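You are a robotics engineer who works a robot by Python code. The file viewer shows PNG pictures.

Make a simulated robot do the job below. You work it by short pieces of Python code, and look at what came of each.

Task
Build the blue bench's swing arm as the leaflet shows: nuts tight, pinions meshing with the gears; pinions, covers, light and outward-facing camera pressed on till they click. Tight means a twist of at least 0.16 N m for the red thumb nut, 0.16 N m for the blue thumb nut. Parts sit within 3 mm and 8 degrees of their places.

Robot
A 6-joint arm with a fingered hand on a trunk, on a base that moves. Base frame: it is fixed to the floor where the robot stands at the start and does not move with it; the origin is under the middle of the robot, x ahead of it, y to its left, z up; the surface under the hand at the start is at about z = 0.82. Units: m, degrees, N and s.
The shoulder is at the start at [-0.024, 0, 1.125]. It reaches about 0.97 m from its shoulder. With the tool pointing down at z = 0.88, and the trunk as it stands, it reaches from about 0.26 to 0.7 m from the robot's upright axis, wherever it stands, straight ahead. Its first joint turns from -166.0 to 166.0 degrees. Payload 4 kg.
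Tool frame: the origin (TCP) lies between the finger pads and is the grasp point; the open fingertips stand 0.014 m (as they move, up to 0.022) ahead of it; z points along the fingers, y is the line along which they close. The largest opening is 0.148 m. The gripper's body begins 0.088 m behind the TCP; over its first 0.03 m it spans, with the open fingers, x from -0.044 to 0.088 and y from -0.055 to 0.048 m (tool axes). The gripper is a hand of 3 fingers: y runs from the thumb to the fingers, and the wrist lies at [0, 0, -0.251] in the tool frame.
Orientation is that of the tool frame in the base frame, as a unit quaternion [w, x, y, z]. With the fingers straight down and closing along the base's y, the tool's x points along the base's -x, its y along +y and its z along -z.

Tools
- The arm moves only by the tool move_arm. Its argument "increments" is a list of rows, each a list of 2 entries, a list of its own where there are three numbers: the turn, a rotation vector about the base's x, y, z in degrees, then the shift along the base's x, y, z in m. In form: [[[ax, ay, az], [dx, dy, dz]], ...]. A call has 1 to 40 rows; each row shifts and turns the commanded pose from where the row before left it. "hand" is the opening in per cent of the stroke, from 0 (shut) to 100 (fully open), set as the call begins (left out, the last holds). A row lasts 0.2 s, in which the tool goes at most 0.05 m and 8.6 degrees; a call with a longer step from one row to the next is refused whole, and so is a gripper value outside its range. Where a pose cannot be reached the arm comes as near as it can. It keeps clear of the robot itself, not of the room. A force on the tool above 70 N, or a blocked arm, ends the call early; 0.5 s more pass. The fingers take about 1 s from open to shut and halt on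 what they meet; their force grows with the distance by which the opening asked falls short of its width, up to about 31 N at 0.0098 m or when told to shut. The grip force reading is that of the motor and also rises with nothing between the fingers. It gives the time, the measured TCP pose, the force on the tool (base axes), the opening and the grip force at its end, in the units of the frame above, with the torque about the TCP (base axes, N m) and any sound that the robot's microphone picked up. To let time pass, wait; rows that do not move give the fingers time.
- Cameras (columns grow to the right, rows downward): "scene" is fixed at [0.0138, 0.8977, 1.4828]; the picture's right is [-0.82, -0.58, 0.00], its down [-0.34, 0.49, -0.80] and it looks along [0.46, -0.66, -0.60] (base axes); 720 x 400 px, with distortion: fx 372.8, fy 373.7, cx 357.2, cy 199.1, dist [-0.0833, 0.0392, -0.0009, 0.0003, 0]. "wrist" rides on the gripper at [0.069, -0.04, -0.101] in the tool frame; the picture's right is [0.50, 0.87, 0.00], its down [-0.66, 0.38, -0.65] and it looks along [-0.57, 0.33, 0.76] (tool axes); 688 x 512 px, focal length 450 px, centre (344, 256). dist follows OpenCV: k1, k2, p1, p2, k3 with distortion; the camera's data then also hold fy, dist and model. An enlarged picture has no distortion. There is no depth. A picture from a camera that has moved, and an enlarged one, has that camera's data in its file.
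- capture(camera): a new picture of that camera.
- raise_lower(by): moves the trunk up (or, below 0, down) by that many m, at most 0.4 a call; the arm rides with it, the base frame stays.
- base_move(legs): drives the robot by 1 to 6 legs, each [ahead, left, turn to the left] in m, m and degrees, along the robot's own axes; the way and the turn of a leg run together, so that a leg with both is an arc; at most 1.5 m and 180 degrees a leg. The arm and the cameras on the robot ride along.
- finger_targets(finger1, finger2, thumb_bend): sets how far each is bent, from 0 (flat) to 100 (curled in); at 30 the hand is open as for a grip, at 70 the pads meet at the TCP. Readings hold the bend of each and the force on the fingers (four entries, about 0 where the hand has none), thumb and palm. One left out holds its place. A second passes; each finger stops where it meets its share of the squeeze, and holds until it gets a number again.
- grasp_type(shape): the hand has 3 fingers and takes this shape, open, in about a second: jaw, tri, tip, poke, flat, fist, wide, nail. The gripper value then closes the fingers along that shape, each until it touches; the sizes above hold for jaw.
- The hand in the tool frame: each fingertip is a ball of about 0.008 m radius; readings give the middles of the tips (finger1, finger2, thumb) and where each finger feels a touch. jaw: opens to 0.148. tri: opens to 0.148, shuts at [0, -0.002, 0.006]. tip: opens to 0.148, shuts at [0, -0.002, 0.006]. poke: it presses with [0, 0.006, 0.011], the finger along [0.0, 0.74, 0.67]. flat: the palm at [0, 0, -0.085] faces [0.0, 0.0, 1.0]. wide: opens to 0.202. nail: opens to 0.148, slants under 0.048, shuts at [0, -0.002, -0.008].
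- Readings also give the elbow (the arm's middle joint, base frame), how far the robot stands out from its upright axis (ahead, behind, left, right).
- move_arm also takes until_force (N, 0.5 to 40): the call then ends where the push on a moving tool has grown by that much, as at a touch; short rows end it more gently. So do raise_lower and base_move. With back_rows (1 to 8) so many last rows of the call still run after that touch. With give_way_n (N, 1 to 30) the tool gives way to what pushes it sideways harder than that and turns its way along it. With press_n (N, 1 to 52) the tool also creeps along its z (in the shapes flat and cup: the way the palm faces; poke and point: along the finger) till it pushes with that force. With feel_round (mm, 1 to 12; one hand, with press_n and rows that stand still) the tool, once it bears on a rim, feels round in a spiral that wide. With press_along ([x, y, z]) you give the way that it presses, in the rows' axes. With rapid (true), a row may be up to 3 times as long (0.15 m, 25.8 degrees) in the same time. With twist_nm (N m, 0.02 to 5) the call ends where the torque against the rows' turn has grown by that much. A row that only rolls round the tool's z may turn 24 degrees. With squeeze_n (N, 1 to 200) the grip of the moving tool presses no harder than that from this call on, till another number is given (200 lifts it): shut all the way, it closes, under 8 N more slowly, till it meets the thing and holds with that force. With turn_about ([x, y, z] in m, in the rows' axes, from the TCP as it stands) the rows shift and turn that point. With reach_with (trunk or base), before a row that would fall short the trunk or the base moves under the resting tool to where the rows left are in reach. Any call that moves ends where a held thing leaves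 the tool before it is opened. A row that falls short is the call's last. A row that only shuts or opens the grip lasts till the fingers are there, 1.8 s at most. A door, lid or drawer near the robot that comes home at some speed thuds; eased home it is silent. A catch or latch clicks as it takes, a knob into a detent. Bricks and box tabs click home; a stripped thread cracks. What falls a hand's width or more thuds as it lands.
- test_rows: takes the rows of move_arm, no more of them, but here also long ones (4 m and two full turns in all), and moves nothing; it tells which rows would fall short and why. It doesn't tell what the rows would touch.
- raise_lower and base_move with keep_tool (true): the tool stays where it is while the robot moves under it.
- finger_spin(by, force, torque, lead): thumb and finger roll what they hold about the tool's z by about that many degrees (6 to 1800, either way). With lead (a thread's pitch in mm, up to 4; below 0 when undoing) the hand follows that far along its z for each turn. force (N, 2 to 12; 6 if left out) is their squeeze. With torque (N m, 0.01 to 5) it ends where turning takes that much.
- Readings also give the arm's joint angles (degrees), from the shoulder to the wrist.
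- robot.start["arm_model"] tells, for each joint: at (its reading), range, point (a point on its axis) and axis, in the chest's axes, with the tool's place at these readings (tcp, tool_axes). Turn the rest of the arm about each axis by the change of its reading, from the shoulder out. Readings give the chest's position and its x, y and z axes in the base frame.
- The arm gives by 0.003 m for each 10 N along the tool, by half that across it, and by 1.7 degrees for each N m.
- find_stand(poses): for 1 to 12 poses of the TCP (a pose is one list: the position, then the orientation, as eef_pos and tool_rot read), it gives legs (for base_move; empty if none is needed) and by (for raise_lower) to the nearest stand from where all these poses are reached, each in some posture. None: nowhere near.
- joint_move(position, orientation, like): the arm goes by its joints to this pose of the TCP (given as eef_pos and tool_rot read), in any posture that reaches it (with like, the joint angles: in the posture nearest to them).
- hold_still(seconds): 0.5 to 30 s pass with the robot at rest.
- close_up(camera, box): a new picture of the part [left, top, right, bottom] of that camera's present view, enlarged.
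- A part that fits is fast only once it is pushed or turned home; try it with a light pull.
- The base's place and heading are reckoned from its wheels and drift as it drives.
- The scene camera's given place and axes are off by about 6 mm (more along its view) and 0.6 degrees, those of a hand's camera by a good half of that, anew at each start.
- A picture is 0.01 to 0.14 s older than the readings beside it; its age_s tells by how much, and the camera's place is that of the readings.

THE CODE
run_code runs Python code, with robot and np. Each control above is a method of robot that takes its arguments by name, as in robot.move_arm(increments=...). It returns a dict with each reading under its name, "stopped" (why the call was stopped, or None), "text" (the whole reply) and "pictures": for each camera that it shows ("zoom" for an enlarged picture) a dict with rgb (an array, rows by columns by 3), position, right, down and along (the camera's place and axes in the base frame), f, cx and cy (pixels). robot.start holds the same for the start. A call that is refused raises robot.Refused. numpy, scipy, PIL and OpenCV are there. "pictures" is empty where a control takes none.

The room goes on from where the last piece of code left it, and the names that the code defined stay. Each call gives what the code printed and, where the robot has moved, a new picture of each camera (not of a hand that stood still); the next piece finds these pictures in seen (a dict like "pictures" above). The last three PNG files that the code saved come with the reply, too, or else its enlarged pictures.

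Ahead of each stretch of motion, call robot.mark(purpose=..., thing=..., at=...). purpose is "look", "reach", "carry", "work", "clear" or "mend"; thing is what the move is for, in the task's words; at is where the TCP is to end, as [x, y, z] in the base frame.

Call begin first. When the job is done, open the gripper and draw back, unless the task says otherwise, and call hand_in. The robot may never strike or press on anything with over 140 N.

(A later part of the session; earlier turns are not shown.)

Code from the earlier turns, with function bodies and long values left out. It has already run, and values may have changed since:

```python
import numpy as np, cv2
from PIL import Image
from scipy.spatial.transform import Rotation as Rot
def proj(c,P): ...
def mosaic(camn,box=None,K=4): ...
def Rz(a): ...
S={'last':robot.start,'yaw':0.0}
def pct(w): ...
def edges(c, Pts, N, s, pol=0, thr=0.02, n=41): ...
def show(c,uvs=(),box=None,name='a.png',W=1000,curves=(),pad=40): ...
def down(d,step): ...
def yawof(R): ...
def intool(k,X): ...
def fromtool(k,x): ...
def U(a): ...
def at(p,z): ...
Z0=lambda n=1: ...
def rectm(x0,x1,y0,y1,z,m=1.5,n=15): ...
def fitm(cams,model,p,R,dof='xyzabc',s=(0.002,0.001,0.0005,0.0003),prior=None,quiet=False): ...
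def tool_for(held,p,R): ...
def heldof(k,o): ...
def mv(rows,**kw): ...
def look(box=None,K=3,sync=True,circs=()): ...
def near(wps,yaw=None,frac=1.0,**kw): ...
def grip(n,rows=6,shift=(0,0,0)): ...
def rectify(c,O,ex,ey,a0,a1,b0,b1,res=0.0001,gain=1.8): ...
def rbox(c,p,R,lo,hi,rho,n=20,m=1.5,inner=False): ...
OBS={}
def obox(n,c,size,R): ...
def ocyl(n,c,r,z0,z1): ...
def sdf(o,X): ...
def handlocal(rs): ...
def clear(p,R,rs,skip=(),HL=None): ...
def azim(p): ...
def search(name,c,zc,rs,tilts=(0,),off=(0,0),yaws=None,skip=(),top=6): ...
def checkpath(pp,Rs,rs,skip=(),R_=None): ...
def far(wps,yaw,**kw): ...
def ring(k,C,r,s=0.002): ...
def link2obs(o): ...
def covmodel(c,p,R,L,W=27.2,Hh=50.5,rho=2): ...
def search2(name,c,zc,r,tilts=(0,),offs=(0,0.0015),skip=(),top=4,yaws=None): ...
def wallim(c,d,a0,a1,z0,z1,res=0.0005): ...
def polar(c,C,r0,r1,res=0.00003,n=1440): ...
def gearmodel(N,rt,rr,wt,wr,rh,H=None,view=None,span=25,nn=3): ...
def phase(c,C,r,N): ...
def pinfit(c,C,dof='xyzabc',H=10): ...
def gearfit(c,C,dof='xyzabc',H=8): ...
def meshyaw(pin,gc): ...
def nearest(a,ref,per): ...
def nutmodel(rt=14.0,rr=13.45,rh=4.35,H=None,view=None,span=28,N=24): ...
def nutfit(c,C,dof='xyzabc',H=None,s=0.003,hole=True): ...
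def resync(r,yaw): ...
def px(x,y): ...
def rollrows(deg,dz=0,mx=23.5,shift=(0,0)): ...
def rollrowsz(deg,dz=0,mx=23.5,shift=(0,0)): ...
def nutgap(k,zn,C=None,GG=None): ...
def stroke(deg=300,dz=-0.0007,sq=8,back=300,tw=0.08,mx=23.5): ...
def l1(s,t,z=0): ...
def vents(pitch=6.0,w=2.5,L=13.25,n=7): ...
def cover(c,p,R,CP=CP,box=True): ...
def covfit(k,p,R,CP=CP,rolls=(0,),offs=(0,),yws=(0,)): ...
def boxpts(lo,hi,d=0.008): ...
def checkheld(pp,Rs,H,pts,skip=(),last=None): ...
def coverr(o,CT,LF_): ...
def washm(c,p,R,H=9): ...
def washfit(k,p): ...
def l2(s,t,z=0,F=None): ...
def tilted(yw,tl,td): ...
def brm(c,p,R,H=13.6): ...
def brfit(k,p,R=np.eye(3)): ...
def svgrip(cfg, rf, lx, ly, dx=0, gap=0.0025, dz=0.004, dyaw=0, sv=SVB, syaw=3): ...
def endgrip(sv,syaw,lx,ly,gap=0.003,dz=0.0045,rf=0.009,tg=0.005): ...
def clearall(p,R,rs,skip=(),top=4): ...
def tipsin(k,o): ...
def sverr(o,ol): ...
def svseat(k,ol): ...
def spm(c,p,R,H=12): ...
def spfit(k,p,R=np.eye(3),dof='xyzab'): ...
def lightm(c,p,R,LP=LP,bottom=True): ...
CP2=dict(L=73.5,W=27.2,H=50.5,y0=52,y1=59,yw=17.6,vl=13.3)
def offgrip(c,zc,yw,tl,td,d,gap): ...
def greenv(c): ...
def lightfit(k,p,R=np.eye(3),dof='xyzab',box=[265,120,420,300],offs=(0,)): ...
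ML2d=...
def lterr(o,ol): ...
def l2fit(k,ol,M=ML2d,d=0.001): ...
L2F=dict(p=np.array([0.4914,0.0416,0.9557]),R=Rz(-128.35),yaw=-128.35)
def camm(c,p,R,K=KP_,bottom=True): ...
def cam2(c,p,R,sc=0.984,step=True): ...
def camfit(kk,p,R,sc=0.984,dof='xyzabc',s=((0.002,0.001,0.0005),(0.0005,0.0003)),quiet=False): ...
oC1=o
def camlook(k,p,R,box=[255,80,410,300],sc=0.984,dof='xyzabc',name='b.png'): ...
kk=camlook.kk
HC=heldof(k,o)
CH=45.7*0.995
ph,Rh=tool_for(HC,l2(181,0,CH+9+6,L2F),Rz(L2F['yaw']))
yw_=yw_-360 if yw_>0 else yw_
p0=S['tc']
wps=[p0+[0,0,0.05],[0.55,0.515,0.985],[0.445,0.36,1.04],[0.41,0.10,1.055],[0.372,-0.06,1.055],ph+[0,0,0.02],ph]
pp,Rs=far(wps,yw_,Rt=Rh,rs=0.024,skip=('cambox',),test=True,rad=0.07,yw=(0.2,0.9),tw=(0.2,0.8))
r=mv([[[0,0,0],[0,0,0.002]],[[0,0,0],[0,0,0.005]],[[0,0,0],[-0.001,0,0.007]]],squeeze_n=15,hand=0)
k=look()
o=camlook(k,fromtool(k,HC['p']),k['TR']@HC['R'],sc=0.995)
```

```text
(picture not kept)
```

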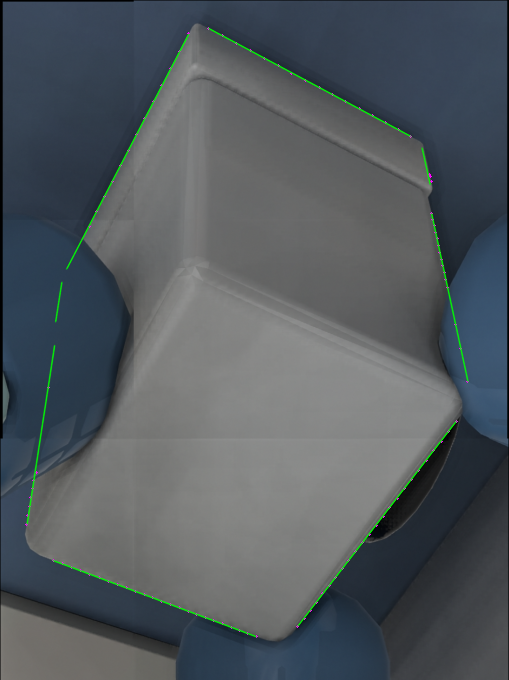

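```python
HC=heldof(k,o)
ph,Rh=tool_for(HC,l2(181,0,CH+9+6,L2F),Rz(L2F['yaw']))
yw_=yawof(Rh);yw_=yw_-360 if yw_>0 else yw_;print(yw_)
p0=S['tc']
wps=[p0+[-0.005,0,0.035],[0.55,0.515,0.985],[0.445,0.36,1.04],[0.41,0.10,1.055],[0.370,-0.06,1.057],ph+[0,0,0.02],ph]
pp,Rs=far(wps,yw_,Rt=Rh,rs=0.024,skip=('cambox',),test=True,rad=0.07,yw=(0.2,0.9),tw=(0.2,0.8))
checkheld(pp,Rs,HC,boxpts([-0.013,-0.016,-0.0455],[0.017,0.016,0]),skip=('cambox',))
r=far(wps,yw_,Rt=Rh,rs=0.024,skip=('cambox',),rad=0.07,yw=(0.2,0.9),tw=(0.2,0.8))
OBS.pop('cambox')
k=look()
o=camlook(k,fromtool(k,HC['p']),k['TR']@HC['R'],sc=0.995);T=tipsin(k,o)
ol=l2fit(k,L2F,M=ML2d[:3])
show(k,[ol['uv']],curves=ol['curves'],name='a.png',W=900)
def cmerr(o,ol): print('  camera bottom in link',(ol['R'].T@(o['p']-o['R'][:,2]*CH*1e-3-ol['p'])*1e3).round(2).tolist(),'tilt (s,t)',np.degrees(ol['R'].T@o['R'][:,2])[:2].round(2),'yaw',round(o['yaw']-ol['yaw'],2))
cmerr(o,ol)
```

```text
-218.80082443094432
  path clearance ((0.0209, 'light', 'f2'), 31) of 31 rows; end (0.0209, 'light', 'f2')
31 every row is in reach
fingertips at the last pose, as now bent (base frame): [[0.384, -0.127, 1.013], [0.353, -0.1, 1.013], [0.389, -0.086, 1.011]]
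  held clearance [(0.0037, 'l2p1', 31), (0.0141, 'light', 28), (0.0154, 'link2', 31), (0.0457, 'l2peg3', 26), (0.0467, 'lug-1', 31)] of 31
  path clearance ((0.0209, 'light', 'f2'), 31) of 31 rows; end (0.0209, 'light', 'f2')
t 539.2 F [0.3, 0.6, -0.5] M [0.03, -0.03, 0.0] op 0.0323 g 14.8 ff [12.5, 10.7, 14.7, 0.0] q [49, 10, 119, 4, 46, 77] []
  aim [ 0.3756 -0.1036  1.0173] -218.93 | meas [ 0.3751 -0.105   1.016 ] d mm [-0.5 -1.5 -1.3] yaw -218.71 tilt [-1.71 -1.91]
locate w170 leaf 0 shift [0. 0. 0.] [0. 0. 0.] rms 0.00 TCP [ 0.37506 -0.10505  1.01601] tilt [-1.71 -1.91] yaw -218.71
  actual-command mm [-0.5 -1.5 -1.3]
fit p [ 0.37937 -0.10209  1.01492] yaw -125.19 zaxis deg [0.75 0.43] inl 114 / 160 rms 0.054 sd [0.32 0.09 0.26 2.34 5.6  3.08]
{0: (24, 0.01), 1: (24, -0.01), 2: (8, -0.02), 3: (13, -0.05), 4: (16, -0.01), 5: (14, 0.01), 6: (0, None), 7: (15, 0.11)}
  in tool [ 1.51 -5.05  0.86] [0.18 1.75]
  tips in part [[17.2, 18.6, -3.8], [14.8, -22.0, -3.7], [-18.1, -0.3, -4.6]]
fit p [0.49182 0.03934 0.95609] yaw -128.48 zaxis deg [0. 0.] inl 71 / 140 rms 0.035 sd [0.38 0.16 0.28 1.95]
{0: (23, -0.0), 1: (31, 0.0), 2: (17, 0.01)}
  camera bottom in link [181.32, -0.28, 13.36] tilt (s,t) [-0.81  0.32] yaw 3.29
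at 539 s; pictures: scene, wrist, t.png, b.png, a.png
```

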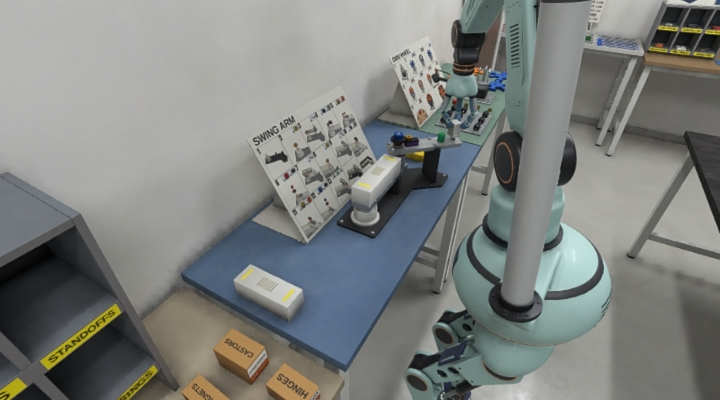

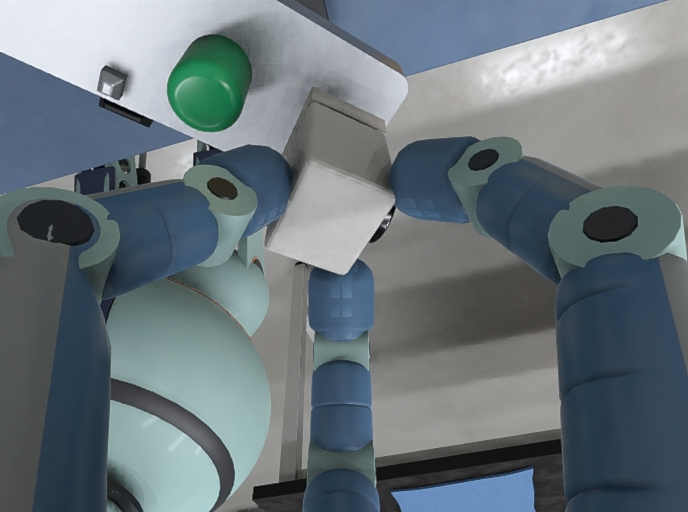

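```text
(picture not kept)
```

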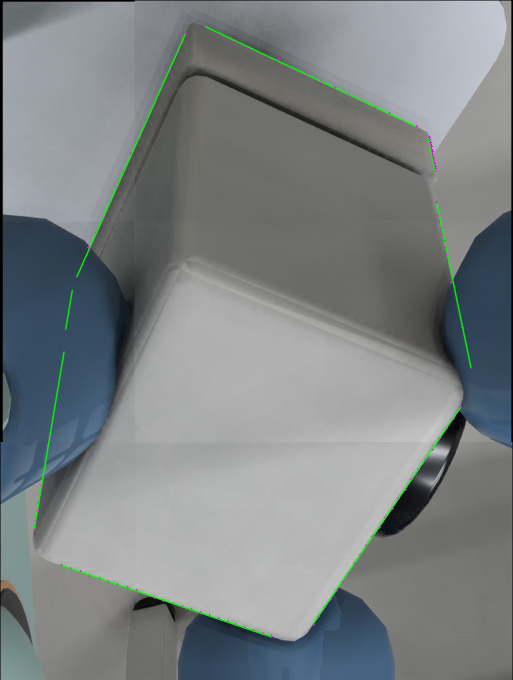

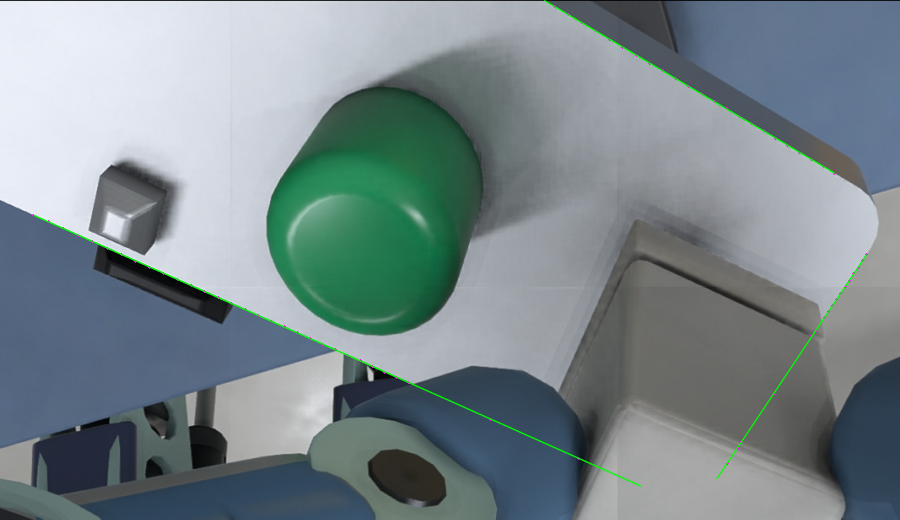

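```python
HC=heldof(k,o)
pt,Rt=tool_for(HC,l2(181,0,CH+10.5,ol),Rz(ol['yaw']-0.2));print((pt-k['Tp'])*1e3)
r=near([pt],Rt=Rt,step=0.002,tw=(0,1),nmin=3,until_force=3)
k=look()
o=camlook(k,fromtool(k,HC['p']),k['TR']@HC['R'],sc=0.995);T=tipsin(k,o)
ol=l2fit(k,ol,M=ML2d[:3]);cmerr(o,ol)
```

```text
[-0.36943454 -0.00596912 -2.93612281]
t 540.3 F [0.2, 0.6, -0.2] M [0.01, 0.01, -0.01] op 0.0323 g 15.1 ff [12.4, 10.6, 14.8, 0.0] q [49, 10, 119, 5, 46, 80] []
  aim [ 0.3747 -0.1051  1.0131] -222.2 | meas [ 0.3738 -0.1041  1.013 ] d mm [-0.9  0.9 -0. ] yaw -222.02 tilt [-1.13 -1.39]
locate w171 leaf 0 shift [0. 0. 0.] [0. 0. 0.] rms 0.00 TCP [ 0.37382 -0.10414  1.01305] tilt [-1.13 -1.39] yaw -222.02
  actual-command mm [-1.2 -0.1 -1. ]
fit p [ 0.37836 -0.10145  1.01205] yaw -128.31 zaxis deg [ 0.16 -0.04] inl 114 / 160 rms 0.056 sd [0.32 0.11 0.27 2.5  5.62 3.02]
{0: (24, 0.02), 1: (24, -0.02), 2: (8, -0.02), 3: (15, -0.04), 4: (16, -0.0), 5: (14, 0.01), 6: (0, None), 7: (13, 0.14)}
  in tool [ 1.57 -5.07  0.84] [0.23 1.71]
  tips in part [[17.3, 18.5, -3.8], [14.8, -22.1, -3.8], [-18.1, -0.3, -4.6]]
fit p [0.49094 0.04031 0.95605] yaw -128.35 zaxis deg [0. 0.] inl 70 / 140 rms 0.038 sd [0.4  0.18 0.29 2.12]
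{0: (25, -0.0), 1: (30, 0.01), 2: (15, 0.01)}
  camera bottom in link [181.07, -0.45, 10.53] tilt (s,t) [-0.06  0.15] yaw 0.04
at 540 s; pictures: scene, wrist, t.png, b.png
```

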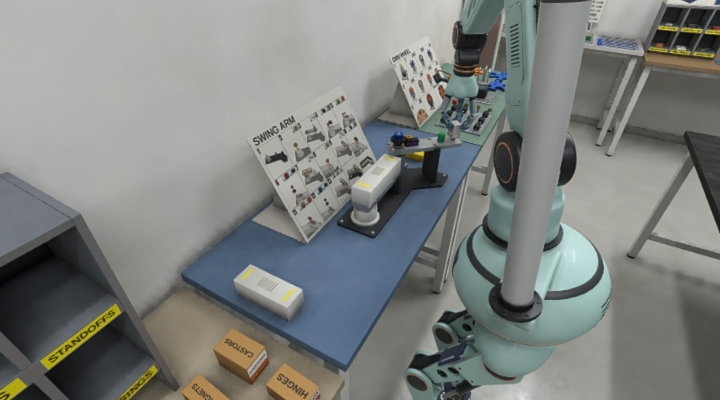

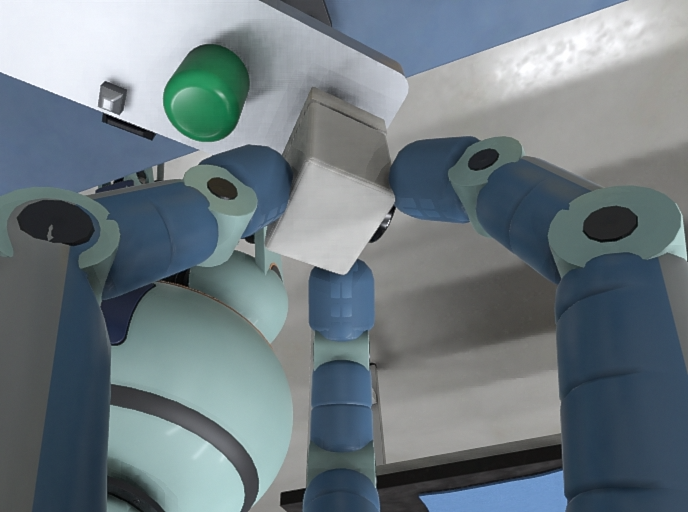

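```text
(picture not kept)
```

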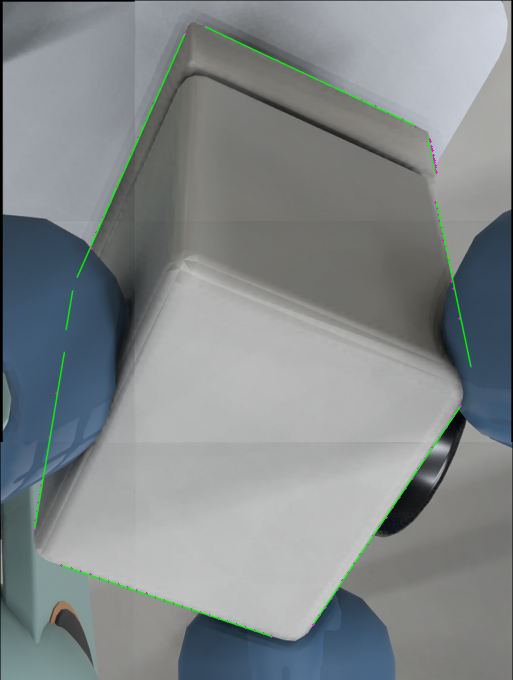

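```python
HC=heldof(k,o)
robot.mark(purpose='work',thing='camera',at=[float(x) for x in k['Tp']-[0,0,0.0105]])
rows=down(0.011,0.0014)
d=ol['R']@np.array([0,0.0003,0])
rows[0][1]=[float(d[0]),float(d[1]),rows[0][1][2]]
r=mv(rows,until_force=5);print(r['text'][:300])
k=look()
o=camlook(k,fromtool(k,HC['p']),k['TR']@HC['R'],sc=0.995);T=tipsin(k,o)
ol=l2fit(k,ol,M=ML2d[:3]);cmerr(o,ol)
```

```text
t 542.2 F [-0.9, 0.3, 0.4] M [0.03, 0.05, -0.02] op 0.0323 g 14.6 ff [12.1, 10.4, 15.2, 0.0] q [49, 11, 120, 6, 44, 80] []
  aim [ 0.3741 -0.1043  1.002 ] -222.02 | meas [ 0.3745 -0.1044  1.0032] d mm [ 0.5 -0.   1.2] yaw -222.01 tilt [-1.22 -1.36]
t: 542.2
eef_pos: [0.3749, -0.1045, 1.003]
tool_rot: [0.015, 0.934, -0.358, -0.005]
wrist_force: [-0.9, 0.3, 0.4]
moment: [0.03, 0.05, -0.02]
opening: 0.0323
gripper_force: 14.6
shape: tip
bend: [62.0, 63.0, 61.0]
finger forces: [12.1, 10.4, 0.0, 0.0, 15.2, 0.0]
fingertips: [[0.0211, 0.0109, 0.0052]
locate w172 leaf 0 shift [0. 0. 0.] [0. 0. 0.] rms 0.00 TCP [ 0.37451 -0.10436  1.00323] tilt [-1.22 -1.36] yaw -222.01
  actual-command mm [-0.4 -0.1  0.5]
fit p [ 0.37907 -0.10156  1.00222] yaw -128.58 zaxis deg [ 0.59 -0.22] inl 114 / 160 rms 0.054 sd [0.28 0.09 0.24 2.27 4.98 3.09]
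{0: (24, 0.01), 1: (24, -0.02), 2: (9, -0.02), 3: (16, -0.04), 4: (16, -0.01), 5: (13, 0.01), 6: (0, 0.26), 7: (12, 0.14)}
  in tool [ 1.52 -5.16  0.85] [0.58 1.59]
  tips in part [[17.3, 18.6, -3.7], [13.8, -21.3, -3.4], [-18.0, -0.3, -4.6]]
fit p [0.49124 0.04038 0.95634] yaw -128.43 zaxis deg [0. 0.] inl 71 / 140 rms 0.038 sd [0.36 0.15 0.27 1.85]
{0: (29, 0.0), 1: (30, 0.0), 2: (12, 0.0)}
  camera bottom in link [181.07, -0.13, 0.41] tilt (s,t) [-0.19  0.6 ] yaw -0.16
at 542 s; pictures: scene, wrist, t.png, b.png
```

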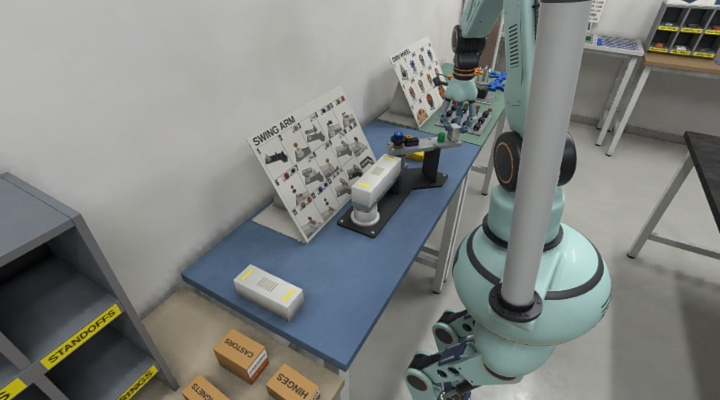

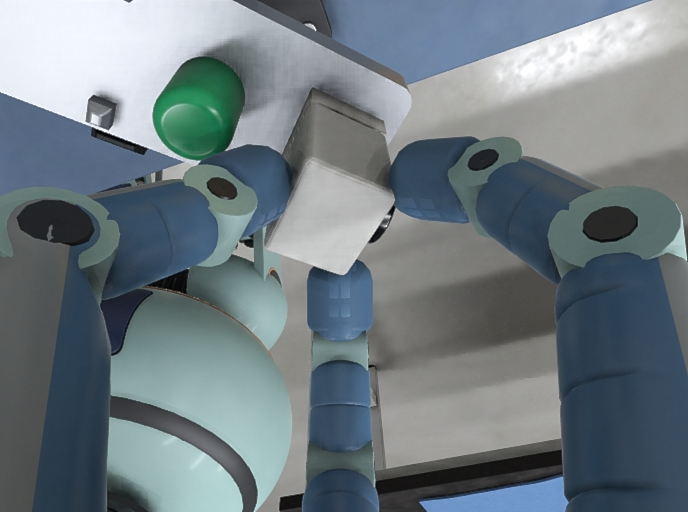

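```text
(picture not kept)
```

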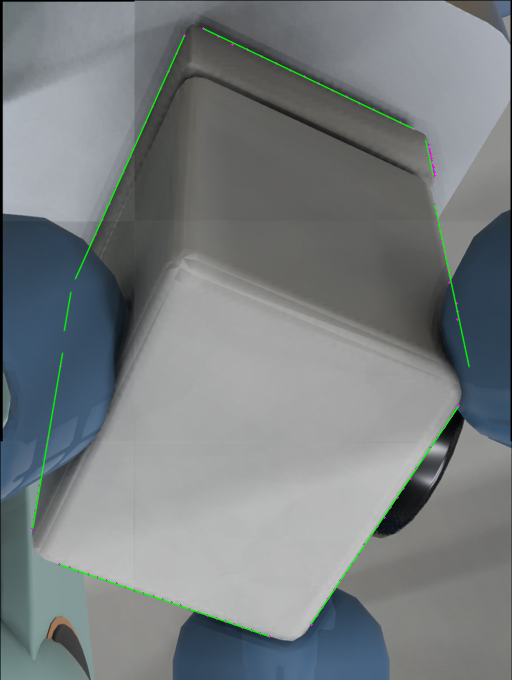

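```python
HC=heldof(k,o)
r=mv(down(0.007,0.001),until_force=13);print(r['stopped']);print([l for l in r['text'].split('\n') if 'sound' in l or 'snap' in l or 'click' in l])
k=look()
o=camlook(k,fromtool(k,HC['p']),k['TR']@HC['R'],sc=0.995);T=tipsin(k,o)
ol=l2fit(k,ol,M=ML2d[:3]);cmerr(o,ol)
```

```text
t 543.8 F [-1.4, 0.5, 10.1] M [0.0, -0.02, 0.03] op 0.034 g 15.1 ff [13.5, 11.0, 16.5, 0.0] q [49, 11, 120, 6, 44, 79] ['heard: snap']
  aim [ 0.3745 -0.1044  0.9962] -222.01 | meas [ 0.3734 -0.105   0.9993] d mm [-1.1 -0.7  3.1] yaw -222.06 tilt [-1.   -1.53]
None
['heard: snap']
locate w173 leaf 0 shift [0. 0. 0.] [0. 0. 0.] rms 0.00 TCP [ 0.37343 -0.10502  0.99929] tilt [-1.   -1.53] yaw -222.06
  actual-command mm [-1.4 -0.7  3.4]
fit p [ 0.37778 -0.10232  0.99934] yaw -128.27 zaxis deg [-0.57 -0.16] inl 111 / 160 rms 0.045 sd [0.28 0.1  0.23 2.78 5.75 3.35]
{0: (24, 0.01), 1: (24, -0.01), 2: (10, -0.01), 3: (12, -0.09), 4: (12, 0.0), 5: (13, 0.0), 6: (0, None), 7: (16, 0.01)}
  in tool [ 1.42 -4.92 -0.19] [-0.03  2.31]
  tips in part [[17.3, 18.6, -4.8], [13.5, -21.4, -4.1], [-18.1, -0.1, -5.8]]
fit p [0.49015 0.04024 0.95487] yaw -128.08 zaxis deg [0. 0.] inl 72 / 140 rms 0.041 sd [0.4  0.18 0.26 2.16]
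{0: (28, -0.0), 1: (31, -0.0), 2: (13, 0.0)}
  camera bottom in link [181.15, -0.25, -1.0] tilt (s,t) [ 0.47 -0.35] yaw -0.19
at 544 s; pictures: scene, wrist, t.png, b.png
```

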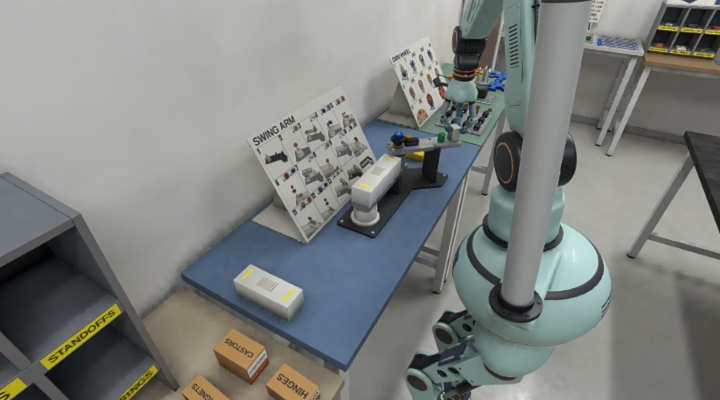

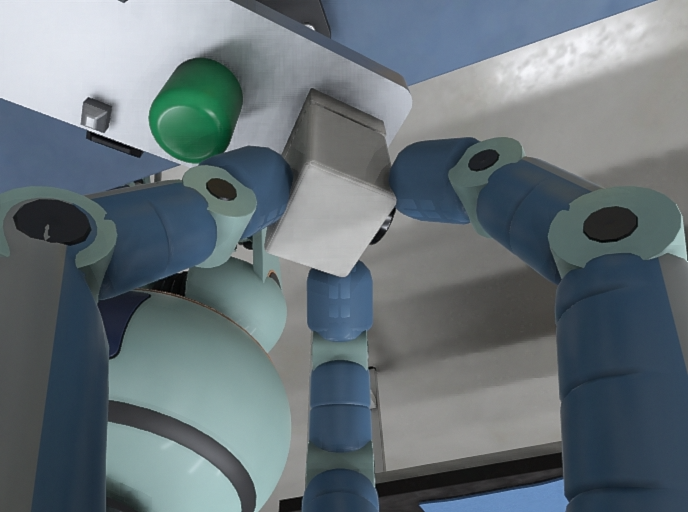

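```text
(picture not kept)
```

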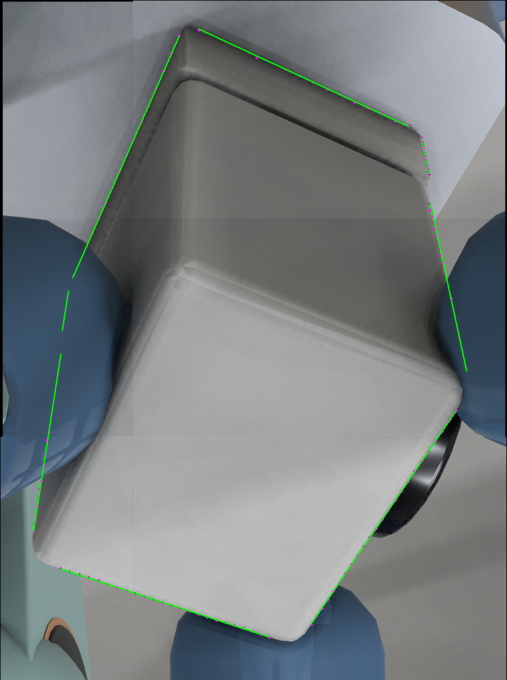

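```python
HC=heldof(k,o)
r=mv(down(-0.0075,0.0015)+Z0(3));print(r['stopped'])
k=look()
o=camlook(k,fromtool(k,HC['p']),k['TR']@HC['R'],sc=0.995);T=tipsin(k,o)
ol=l2fit(k,ol,M=ML2d[:3]);cmerr(o,ol)
```

```text
t 545.5 F [-2.0, 0.4, -2.2] M [-0.02, 0.08, -0.03] op 0.0334 g 14.9 ff [11.7, 9.4, 13.8, 0.1] q [49, 11, 120, 5, 44, 80] ['mean force: [-0.41, 0.18, -2.47]']
  aim [ 0.3734 -0.105   1.0068] -222.06 | meas [ 0.3742 -0.105   1.0021] d mm [ 0.8  0.1 -4.7] yaw -222.03 tilt [-1.32 -1.48]
None
locate w174 leaf 0 shift [0. 0. 0.] [0. 0. 0.] rms 0.00 TCP [ 0.37423 -0.10497  1.00209] tilt [-1.32 -1.48] yaw -222.03
  actual-command mm [-0.2 -0.5 -2.3]
fit p [ 0.37903 -0.1021   1.00122] yaw -128.00 zaxis deg [0.06 0.24] inl 113 / 160 rms 0.053 sd [0.26 0.09 0.22 2.48 5.25 2.96]
{0: (24, 0.01), 1: (24, -0.0), 2: (9, 0.01), 3: (14, -0.12), 4: (12, -0.01), 5: (14, 0.0), 6: (0, None), 7: (16, 0.02)}
  in tool [ 1.65 -5.37  0.68] [-0.11  1.77]
  tips in part [[17.7, 18.2, -4.0], [14.0, -22.0, -4.7], [-17.8, -0.3, -4.8]]
fit p [0.49078 0.04011 0.95628] yaw -128.09 zaxis deg [0. 0.] inl 71 / 140 rms 0.026 sd [0.32 0.15 0.23 1.73]
{0: (28, 0.0), 1: (26, -0.0), 2: (17, -0.0)}
  camera bottom in link [181.04, -0.14, -0.53] tilt (s,t) [-0.22 -0.1 ] yaw 0.09
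at 546 s; pictures: scene, wrist, t.png, b.png
```

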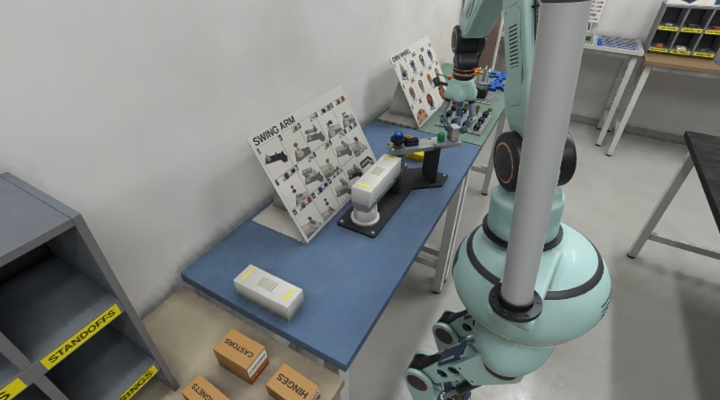

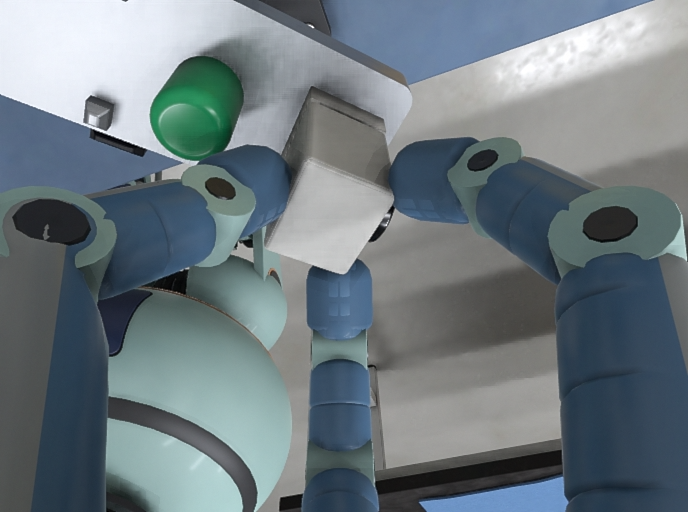

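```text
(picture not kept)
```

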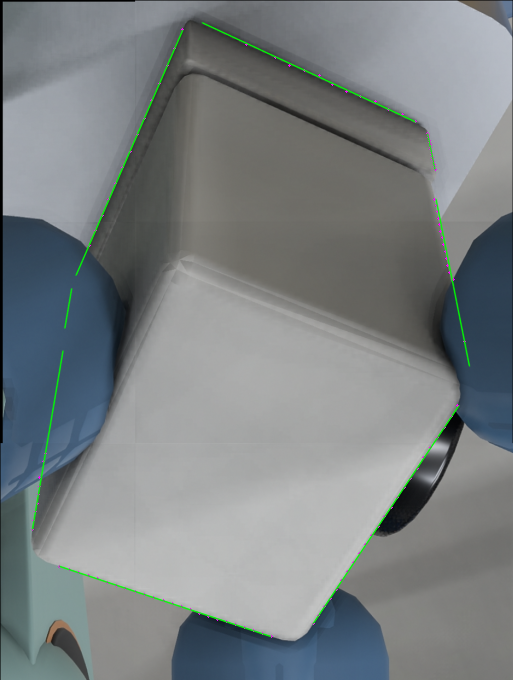

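```python
robot.mark(purpose='clear',thing='camera',at=[0.374,-0.10,1.04])
r=mv([[[0,0,0],[0,0,-0.001]]]+Z0(2)+[[[0,0,0],[0,0,0.004]],[[0,0,0],[0,0,0.010]],[[0,0,0],[0,0.001,0.014]],[[0,0,0],[0.001,0.003,0.012]]],hand=pct(0.048))
k=look()
o=camlook(k,l2(181,0,CH,ol),ol['R'],box=[230,20,420,250],sc=0.995)
ol=l2fit(k,ol,M=ML2d[:3]);cmerr(o,ol);olC=ol
obox('campart',l2(183,0,22.7,L2F),[0.030,0.032,0.0455],L2F['R']);OBS.pop('l2p1',None)
CS=np.array([0.476,0.592,0.8705]);YS=6.8
PS=CS-0.0125*U(YS+90);PS[2]=0.8625
wps=[[0.385,0.05,1.06],[0.42,0.35,1.02],[0.465,0.56,0.95],at(PS,0.902)]
pp,Rs=far(wps,YS-180,rs=0.056,test=True,rad=0.08,yw=(0.1,0.8),tw=(0,0.6));print(pp.round(3).tolist())
```

```text
t 548.0 F [0.5, -0.2, -0.5] M [-0.01, 0.0, -0.01] op 0.0489 g 0.1 ff [0.0, 0.0, 0.1, 0.0] q [49, 7, 118, 5, 50, 80] []
  aim [ 0.3752 -0.101   1.0411] -222.03 | meas [ 0.3753 -0.1007  1.0418] d mm [0.1 0.3 0.7] yaw -222.04 tilt [-1.21 -1.53]
locate w175 leaf 0 shift [0. 0. 0.] [0. 0. 0.] rms 0.00 TCP [ 0.37532 -0.10068  1.0418 ] tilt [-1.21 -1.53] yaw -222.04
  actual-command mm [-0.  -0.  -0.9]
fit p [ 0.37938 -0.1022   0.99954] yaw -128.12 zaxis deg [-0.31  0.04] inl 135 / 160 rms 0.041 sd [0.26 0.07 0.34 1.85 4.31 2.79]
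{0: (24, 0.02), 1: (24, -0.01), 2: (24, 0.0), 3: (15, -0.12), 4: (16, -0.0), 5: (16, -0.01), 6: (16, -0.03), 7: (0, 0.17)}
  in tool [ 3.94 -3.03 42.2 ] [-0.13  2.12]
fit p [0.49157 0.04021 0.95563] yaw -128.01 zaxis deg [0. 0.] inl 71 / 140 rms 0.035 sd [0.33 0.15 0.26 1.67]
{0: (16, 0.0), 1: (41, -0.0), 2: (14, 0.0)}
  camera bottom in link [181.16, -0.47, -1.57] tilt (s,t) [ 0.16 -0.28] yaw -0.11
  path clearance ((0.02, 'cover2', 'f1'), 24) of 24 rows; end (0.02, 'cover2', 'f1')
24 every row is in reach
fingertips at the last pose, as now bent (base frame): [[0.507, 0.567, 0.896], [0.452, 0.561, 0.896], [0.474, 0.612, 0.896]]
[[0.375, -0.101, 1.042], [0.376, -0.097, 1.043], [0.376, -0.087, 1.044], [0.377, -0.071, 1.046], [0.379, -0.047, 1.049], [0.381, -0.017, 1.052], [0.383, 0.02, 1.055], [0.387, 0.06, 1.055], [0.391, 0.1, 1.053], [0.395, 0.14, 1.048], [0.4, 0.18, 1.043], [0.405, 0.22, 1.037], [0.409, 0.259, 1.032], [0.414, 0.299, 1.026], [0.42, 0.338, 1.019], [0.427, 0.377, 1.009], [0.434, 0.415, 0.998], [0.442, 0.453, 0.986], [0.45, 0.49, 0.973], [0.458, 0.524, 0.959], [0.465, 0.549, 0.943], [0.47, 0.565, 0.927], [0.474, 0.574, 0.914], [0.477, 0.578, 0.905], [0.477, 0.58, 0.902]]
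at 548 s; pictures: scene, wrist, t.png, b.png
```

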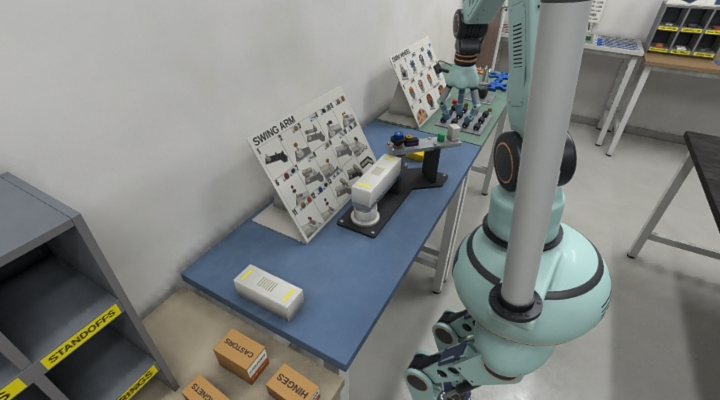

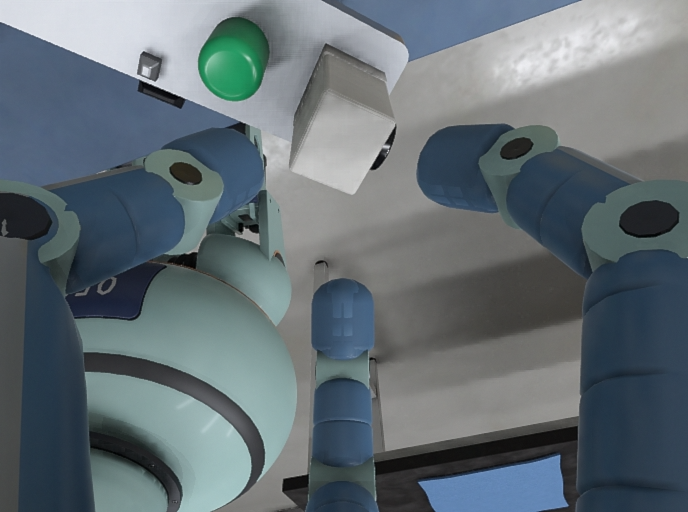

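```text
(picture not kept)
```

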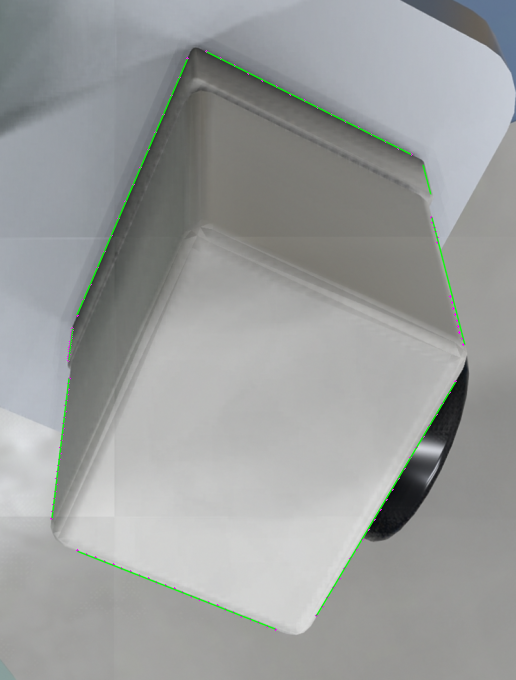

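```python
robot.mark(purpose='reach',thing='short cover',at=[float(x) for x in PS])
r=far(wps,YS-180,rs=0.056,rad=0.08,yw=(0.1,0.8),tw=(0,0.6),hand=pct(0.096))
k=look()
CP2.update(y0=53.5,y1=60.3,yw=17.8)
o=covfit(k,CS,Rz(YS),CP=CP2,offs=(-2,0,2))
show(k,[o['uv']],curves=o['curves'],name='a.png',W=1000)
Image.fromarray(rectify(k,o['p'],o['R'][:,0],o['R'][:,1],-0.08,0.08,-0.035,0.035,res=0.00014,gain=1.0)).save('b.png')
```

```text
path clearance ((0.02, 'cover2', 'f1'), 24) of 24 rows; end (0.02, 'cover2', 'f1')
t 553.1 F [-0.1, -1.0, 0.3] M [-0.02, -0.02, 0.03] op 0.0944 g 0.1 ff [0.0, 0.0, 0.0, 0.0] q [-45, 36, 96, -8, 42, 134] []
  aim [0.4775 0.5796 0.902 ] -173.16 | meas [0.4784 0.5801 0.9004] d mm [ 1.   0.5 -1.6] yaw -173.12 tilt [-0.04  0.25]
locate w176 leaf 0 shift [0. 0. 0.] [0. 0. 0.] rms 0.00 TCP [0.47843 0.58013 0.9004 ] tilt [-0.04  0.25] yaw -173.12
  actual-command mm [ 1.   0.5 -1.6]
fit p [0.47609 0.5922  0.87056] yaw 7.27 zaxis deg [-0.48  0.22] inl 211 / 378 rms 0.061 sd [0.09 0.06 0.19 3.32 1.71 1.  ]
  in tool [ -0.88 -12.13  29.9 ] axis in tool [-0.46 -0.54] [112, 12, 0, 6, 1, 5, 12, 3, 2, 15, 18, 25, 0]
at 553 s; pictures: scene, wrist, t.png, a.png, b.png
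```

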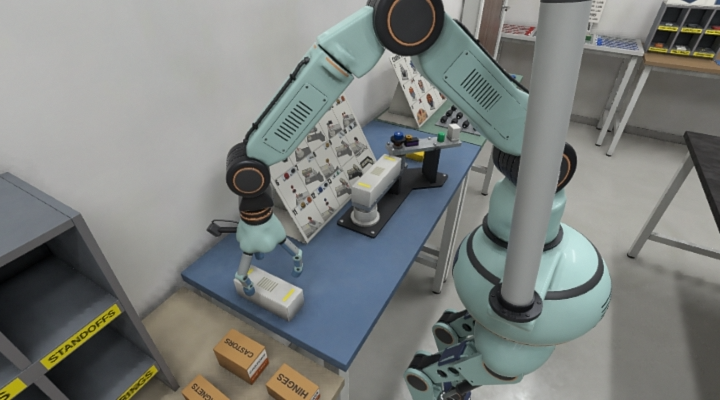

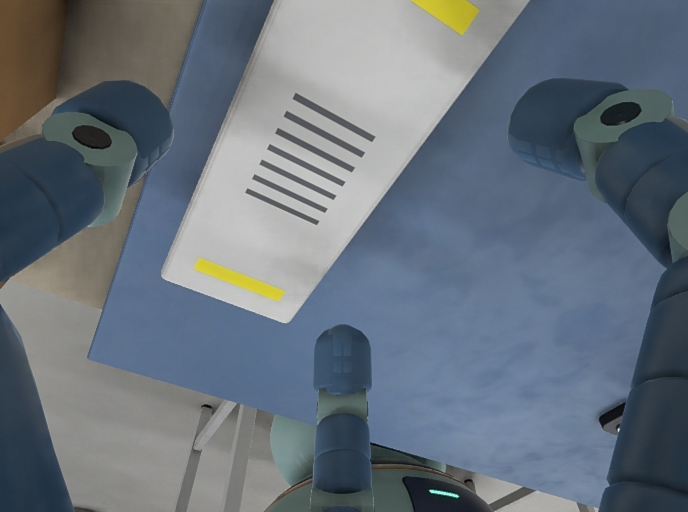

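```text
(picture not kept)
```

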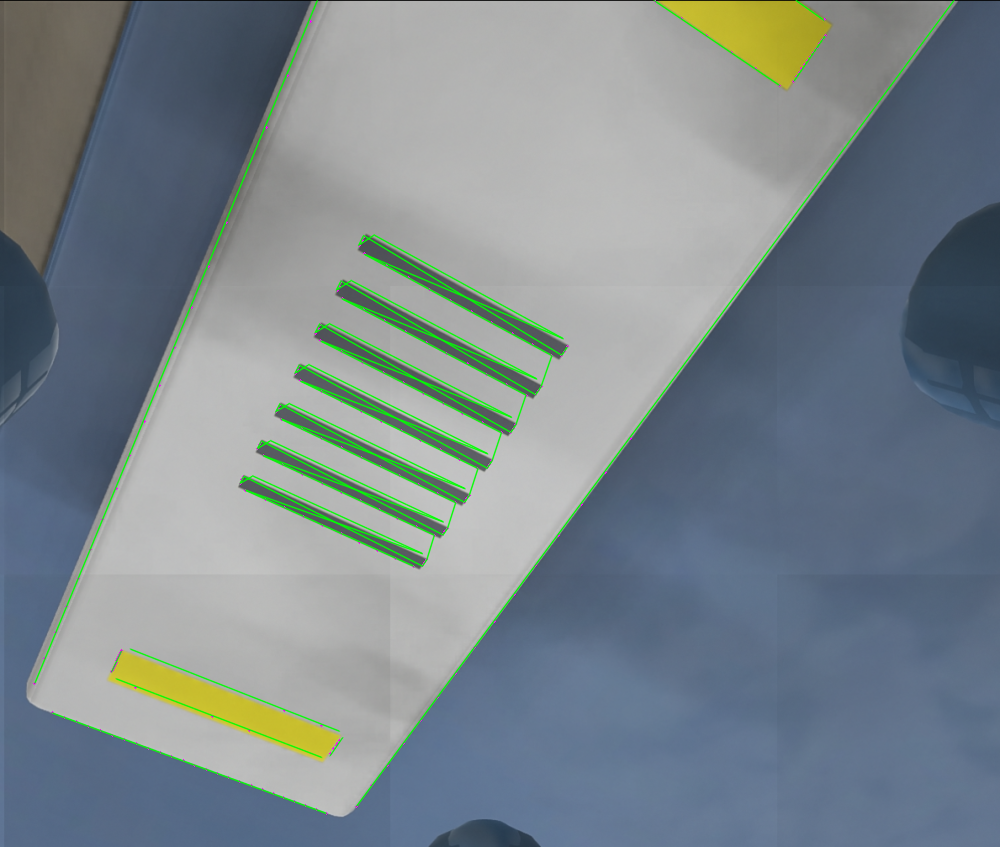

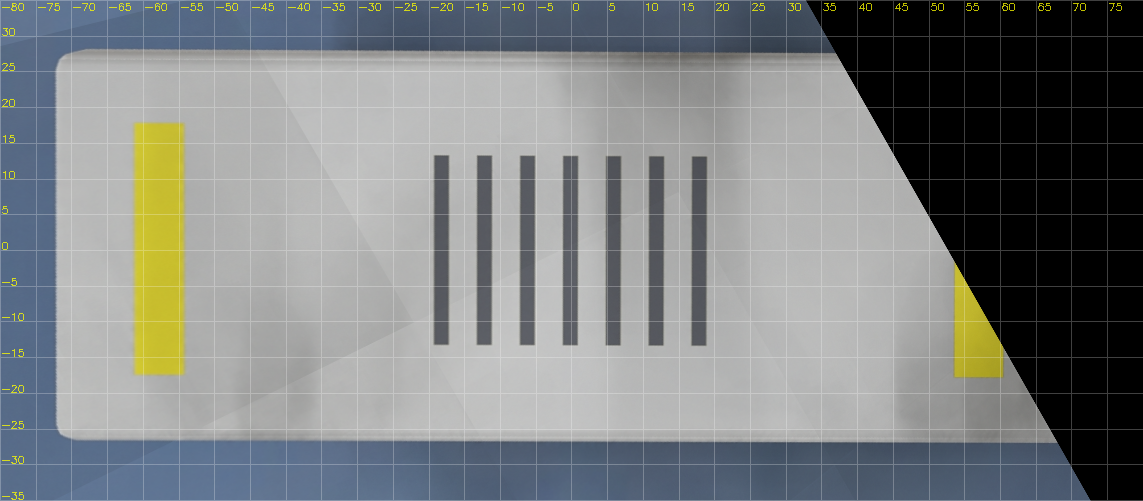

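```python
kS0=k
kk=mosaic('wrist',[150,0,540,335],5);kk.update(p=k['p'],R=k['R'],Tp=k['Tp'],TR=k['TR']);kS0h=kk
def cover2m(c,p,R,C,box=True):
    v=vents(pitch=C['pitch'],w=C['w'],L=C['vl']);m=[]
    for j in range(4): m.append((np.vstack([x[0] for x in v[j::4]]),np.vstack([x[1] for x in v[j::4]])))
    for sg in (1,-1): m+=rectm(min(sg*C['y0'],sg*C['y1']),max(sg*C['y0'],sg*C['y1']),-C['yw'],C['yw'],0,m=1,n=12)
    if box: m+=rbox(c,p,R,[-C['L'],-C['W'],-C['H']],[C['L'],C['W'],0],C['rho'],n=25,m=2)
    return m
C2=dict(pitch=6.0,w=2.05,vl=13.25,y0=53.8,y1=60.6,yw=17.7,L=73.5,W=27.2,H=50.5,rho=2)
m=cover2m(kk,o['p'],o['R'],C2)
o1=fitm(kk,m[:4],o['p'],Rz(o['yaw']),dof='xyzc',s=(0.0007,0.0004,0.0003));print(o1['res'])
Image.fromarray(rectify(kk,o1['p'],o1['R'][:,0],o1['R'][:,1],-0.08,0.07,-0.035,0.035,res=0.00011,gain=1.0)).save('b.png')
# edge offsets for each group, in the top plane
for i,(Pm,Tm) in enumerate(m):
    X=o1['p']+Pm@o1['R'].T;T=Tm@o1['R'].T;V=X-kk['p'];N=np.cross(V,T);N/=np.linalg.norm(N,axis=1)[:,None]
    off,stg=edges(kk,X,N,0.0009);ok=(stg>0.004)&(np.abs(off)<0.0008)
    Q=X+N*off[:,None];d=Q-kk['p'];Q2=kk['p']+d*((X[:,2]-kk['p'][2])/d[:,2])[:,None];L_=(Q2-o1['p'])@o1['R']*1e3
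    if ok.sum(): print(i,int(ok.sum()),(Pm.mean(0)*1e3).round(2),np.median(L_[ok]-Pm[ok]*1e3,0).round(2),Tm[0].round(1))
```

```text
fit p [0.47583 0.59213 0.87044] yaw 6.99 zaxis deg [0. 0.] inl 182 / 182 rms 0.018 sd [0.08 0.05 0.15 1.67]
{0: (70, 0.01), 1: (70, -0.01), 2: (21, 0.02), 3: (21, -0.02)}
0 70 [-1.02 -0.    0.  ] [-0.01 -0.    0.  ] [0. 1. 0.]
1 70 [ 1.02 -0.    0.  ] [0.01 0.   0.  ] [0. 1. 0.]
2 21 [ 0.   13.25  0.  ] [0.   0.02 0.  ] [1. 0. 0.]
3 21 [  0.   -13.25   0.  ] [-0.   -0.03  0.  ] [1. 0. 0.]
4 12 [ 57.2 -17.7   0. ] [0.   0.04 0.  ] [1. 0. 0.]
6 6 [53.8  0.   0. ] [-0.01 -0.    0.  ] [0. 1. 0.]
7 2 [60.6  0.   0. ] [0.15 0.   0.  ] [0. 1. 0.]
8 12 [-57.2 -17.7   0. ] [0.05 0.16 0.  ] [1. 0. 0.]
9 12 [-57.2  17.7   0. ] [-0.   -0.09  0.  ] [1. 0. 0.]
10 12 [-60.6   0.    0. ] [0.02 0.   0.  ] [0. 1. 0.]
11 12 [-53.8   0.    0. ] [0.05 0.01 0.  ] [0. 1. 0.]
12 24 [ -0.   -27.07  -1.29] [-0.05 -0.25 -0.  ] [1. 0. 0.]
13 19 [-0.   27.2  -1.97] [-0.01  0.74  0.  ] [1. 0. 0.]
14 25 [-72.85  -0.    -0.52] [0.82 0.08 0.  ] [0. 1. 0.]
at 553 s; pictures: b.png
```

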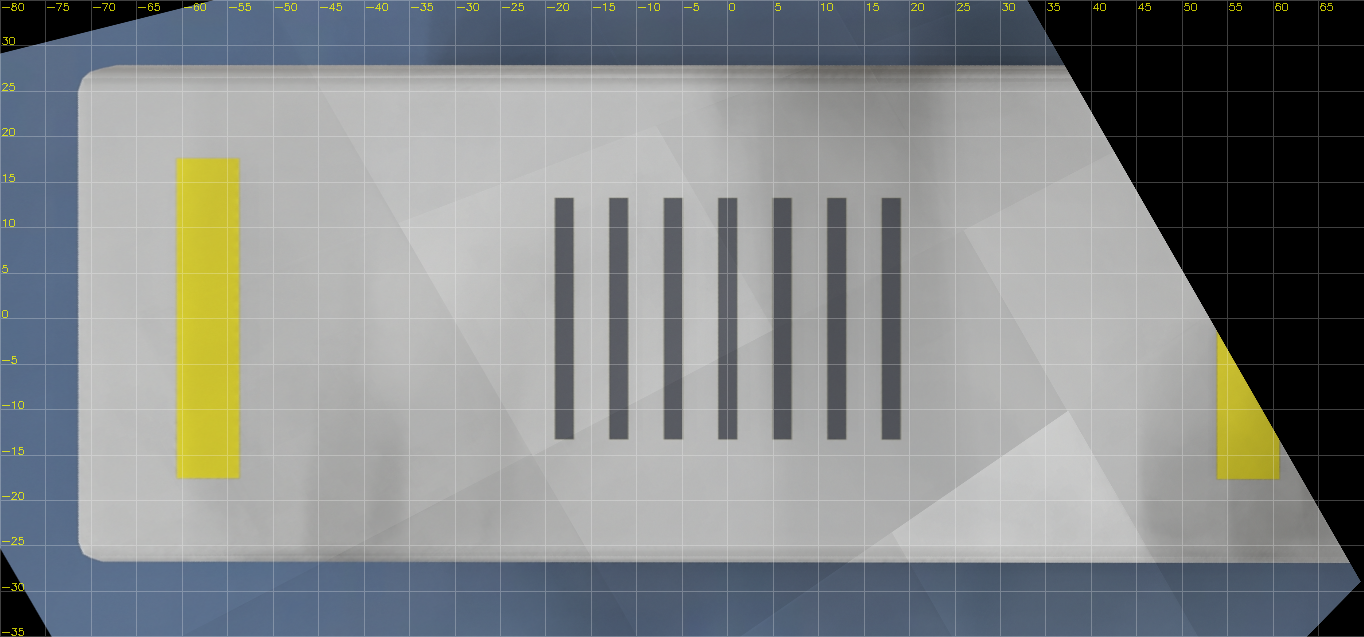

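```python
C2.update(L=72.7,W=27.3,yw=17.65)
def cfit(k,p,R,dof='xyzabc',box=[120,0,560,400],K=4,rolls=(0,),offs=(0,),name='b.png',usebox=False):
    kk=mosaic('wrist',box,K);kk.update(p=k['p'],R=k['R'],Tp=k['Tp'],TR=k['TR']);cfit.kk=kk;best=None
    for a in rolls:
        for d in offs:
            p_=p+R@[0,d*1e-3,0];R_=R@Rot.from_rotvec(np.radians([a,0,0])).as_matrix()
            o=fitm(kk,cover2m(kk,p_,R_,C2,box=usebox),p_,R_,dof=dof,s=(0.002,0.001,0.0005,0.0003),quiet=True)
            if best is None or len(o['uv'])>len(best['uv']):best=o
    o=fitm(kk,cover2m(kk,best['p'],best['R'],C2,box=usebox),best['p'],best['R'],dof=dof,s=(0.0005,0.0003,0.0002))
    print('  in tool',(intool(k,o['p'])*1e3).round(2),'axis in tool',np.degrees(k['TR'].T@o['R'][:,2])[:2].round(2),[v for v in o['res'].values()])
    mm=cover2m(kk,o['p'],o['R'],C2)[4:]
    show(kk,[o['uv']],curves=[proj(kk,o['p']+x[0]@o['R'].T) for x in mm],box=[0,0,kk['rgb'].shape[1],kk['rgb'].shape[0]],name=name,W=900);return o
oS0=o1
PS=o1['p']-0.0125*U(o1['yaw']+90);PS[2]=o1['p'][2]-0.008
robot.mark(purpose='reach',thing='short cover',at=[float(x) for x in PS])
r=near([at(PS,0.885),PS],yaw=o1['yaw']-180,step=0.012,rad=0.008,until_force=4)
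k=look()
o=cfit(k,o1['p'],o1['R']);T=tipsin(k,o)
```

```text
t 555.0 F [0.2, 0.3, 0.2] M [0.0, 0.0, 0.01] op 0.0944 g 0.0 ff [0.0, 0.1, 0.0, 0.0] q [-45, 40, 97, -9, 38, 136] []
  aim [0.4774 0.5797 0.8624] -173.01 | meas [0.4754 0.5798 0.8649] d mm [-2.   0.1  2.5] yaw -173.15 tilt [ 0.21 -0.25]
locate w177 leaf 0 shift [0. 0. 0.] [0. 0. 0.] rms 0.00 TCP [0.47536 0.57981 0.86493] tilt [ 0.21 -0.25] yaw -173.15
  actual-command mm [-1.3  0.5  1.4]
fit p [0.47562 0.59223 0.87039] yaw 6.99 zaxis deg [-0.01  0.08] inl 255 / 278 rms 0.026 sd [0.06 0.04 0.09 2.59 1.17 0.92]
  in tool [  1.75 -12.27  -5.51] axis in tool [0.18 0.2 ] [(70, 0.01), (70, -0.01), (21, 0.02), (21, -0.02), (12, 0.0), (0, None), (8, 0.02), (5, -0.06), (12, 0.09), (12, -0.03), (12, 0.02), (12, -0.0)]
  tips in part [[45.8, -40.5, -11.3], [-49.4, -40.5, -12.7], [-1.5, 43.9, -11.7]]
at 555 s; pictures: scene, wrist, t.png, b.png
```

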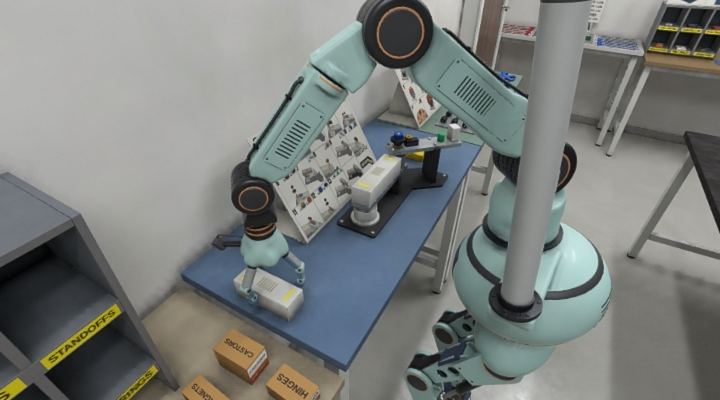

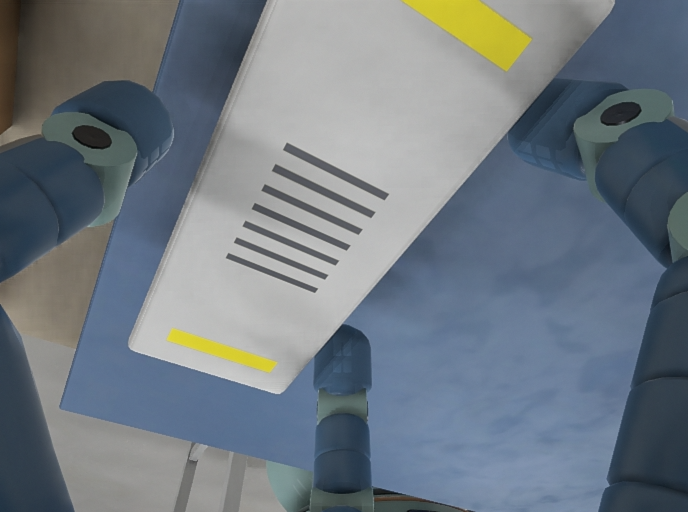

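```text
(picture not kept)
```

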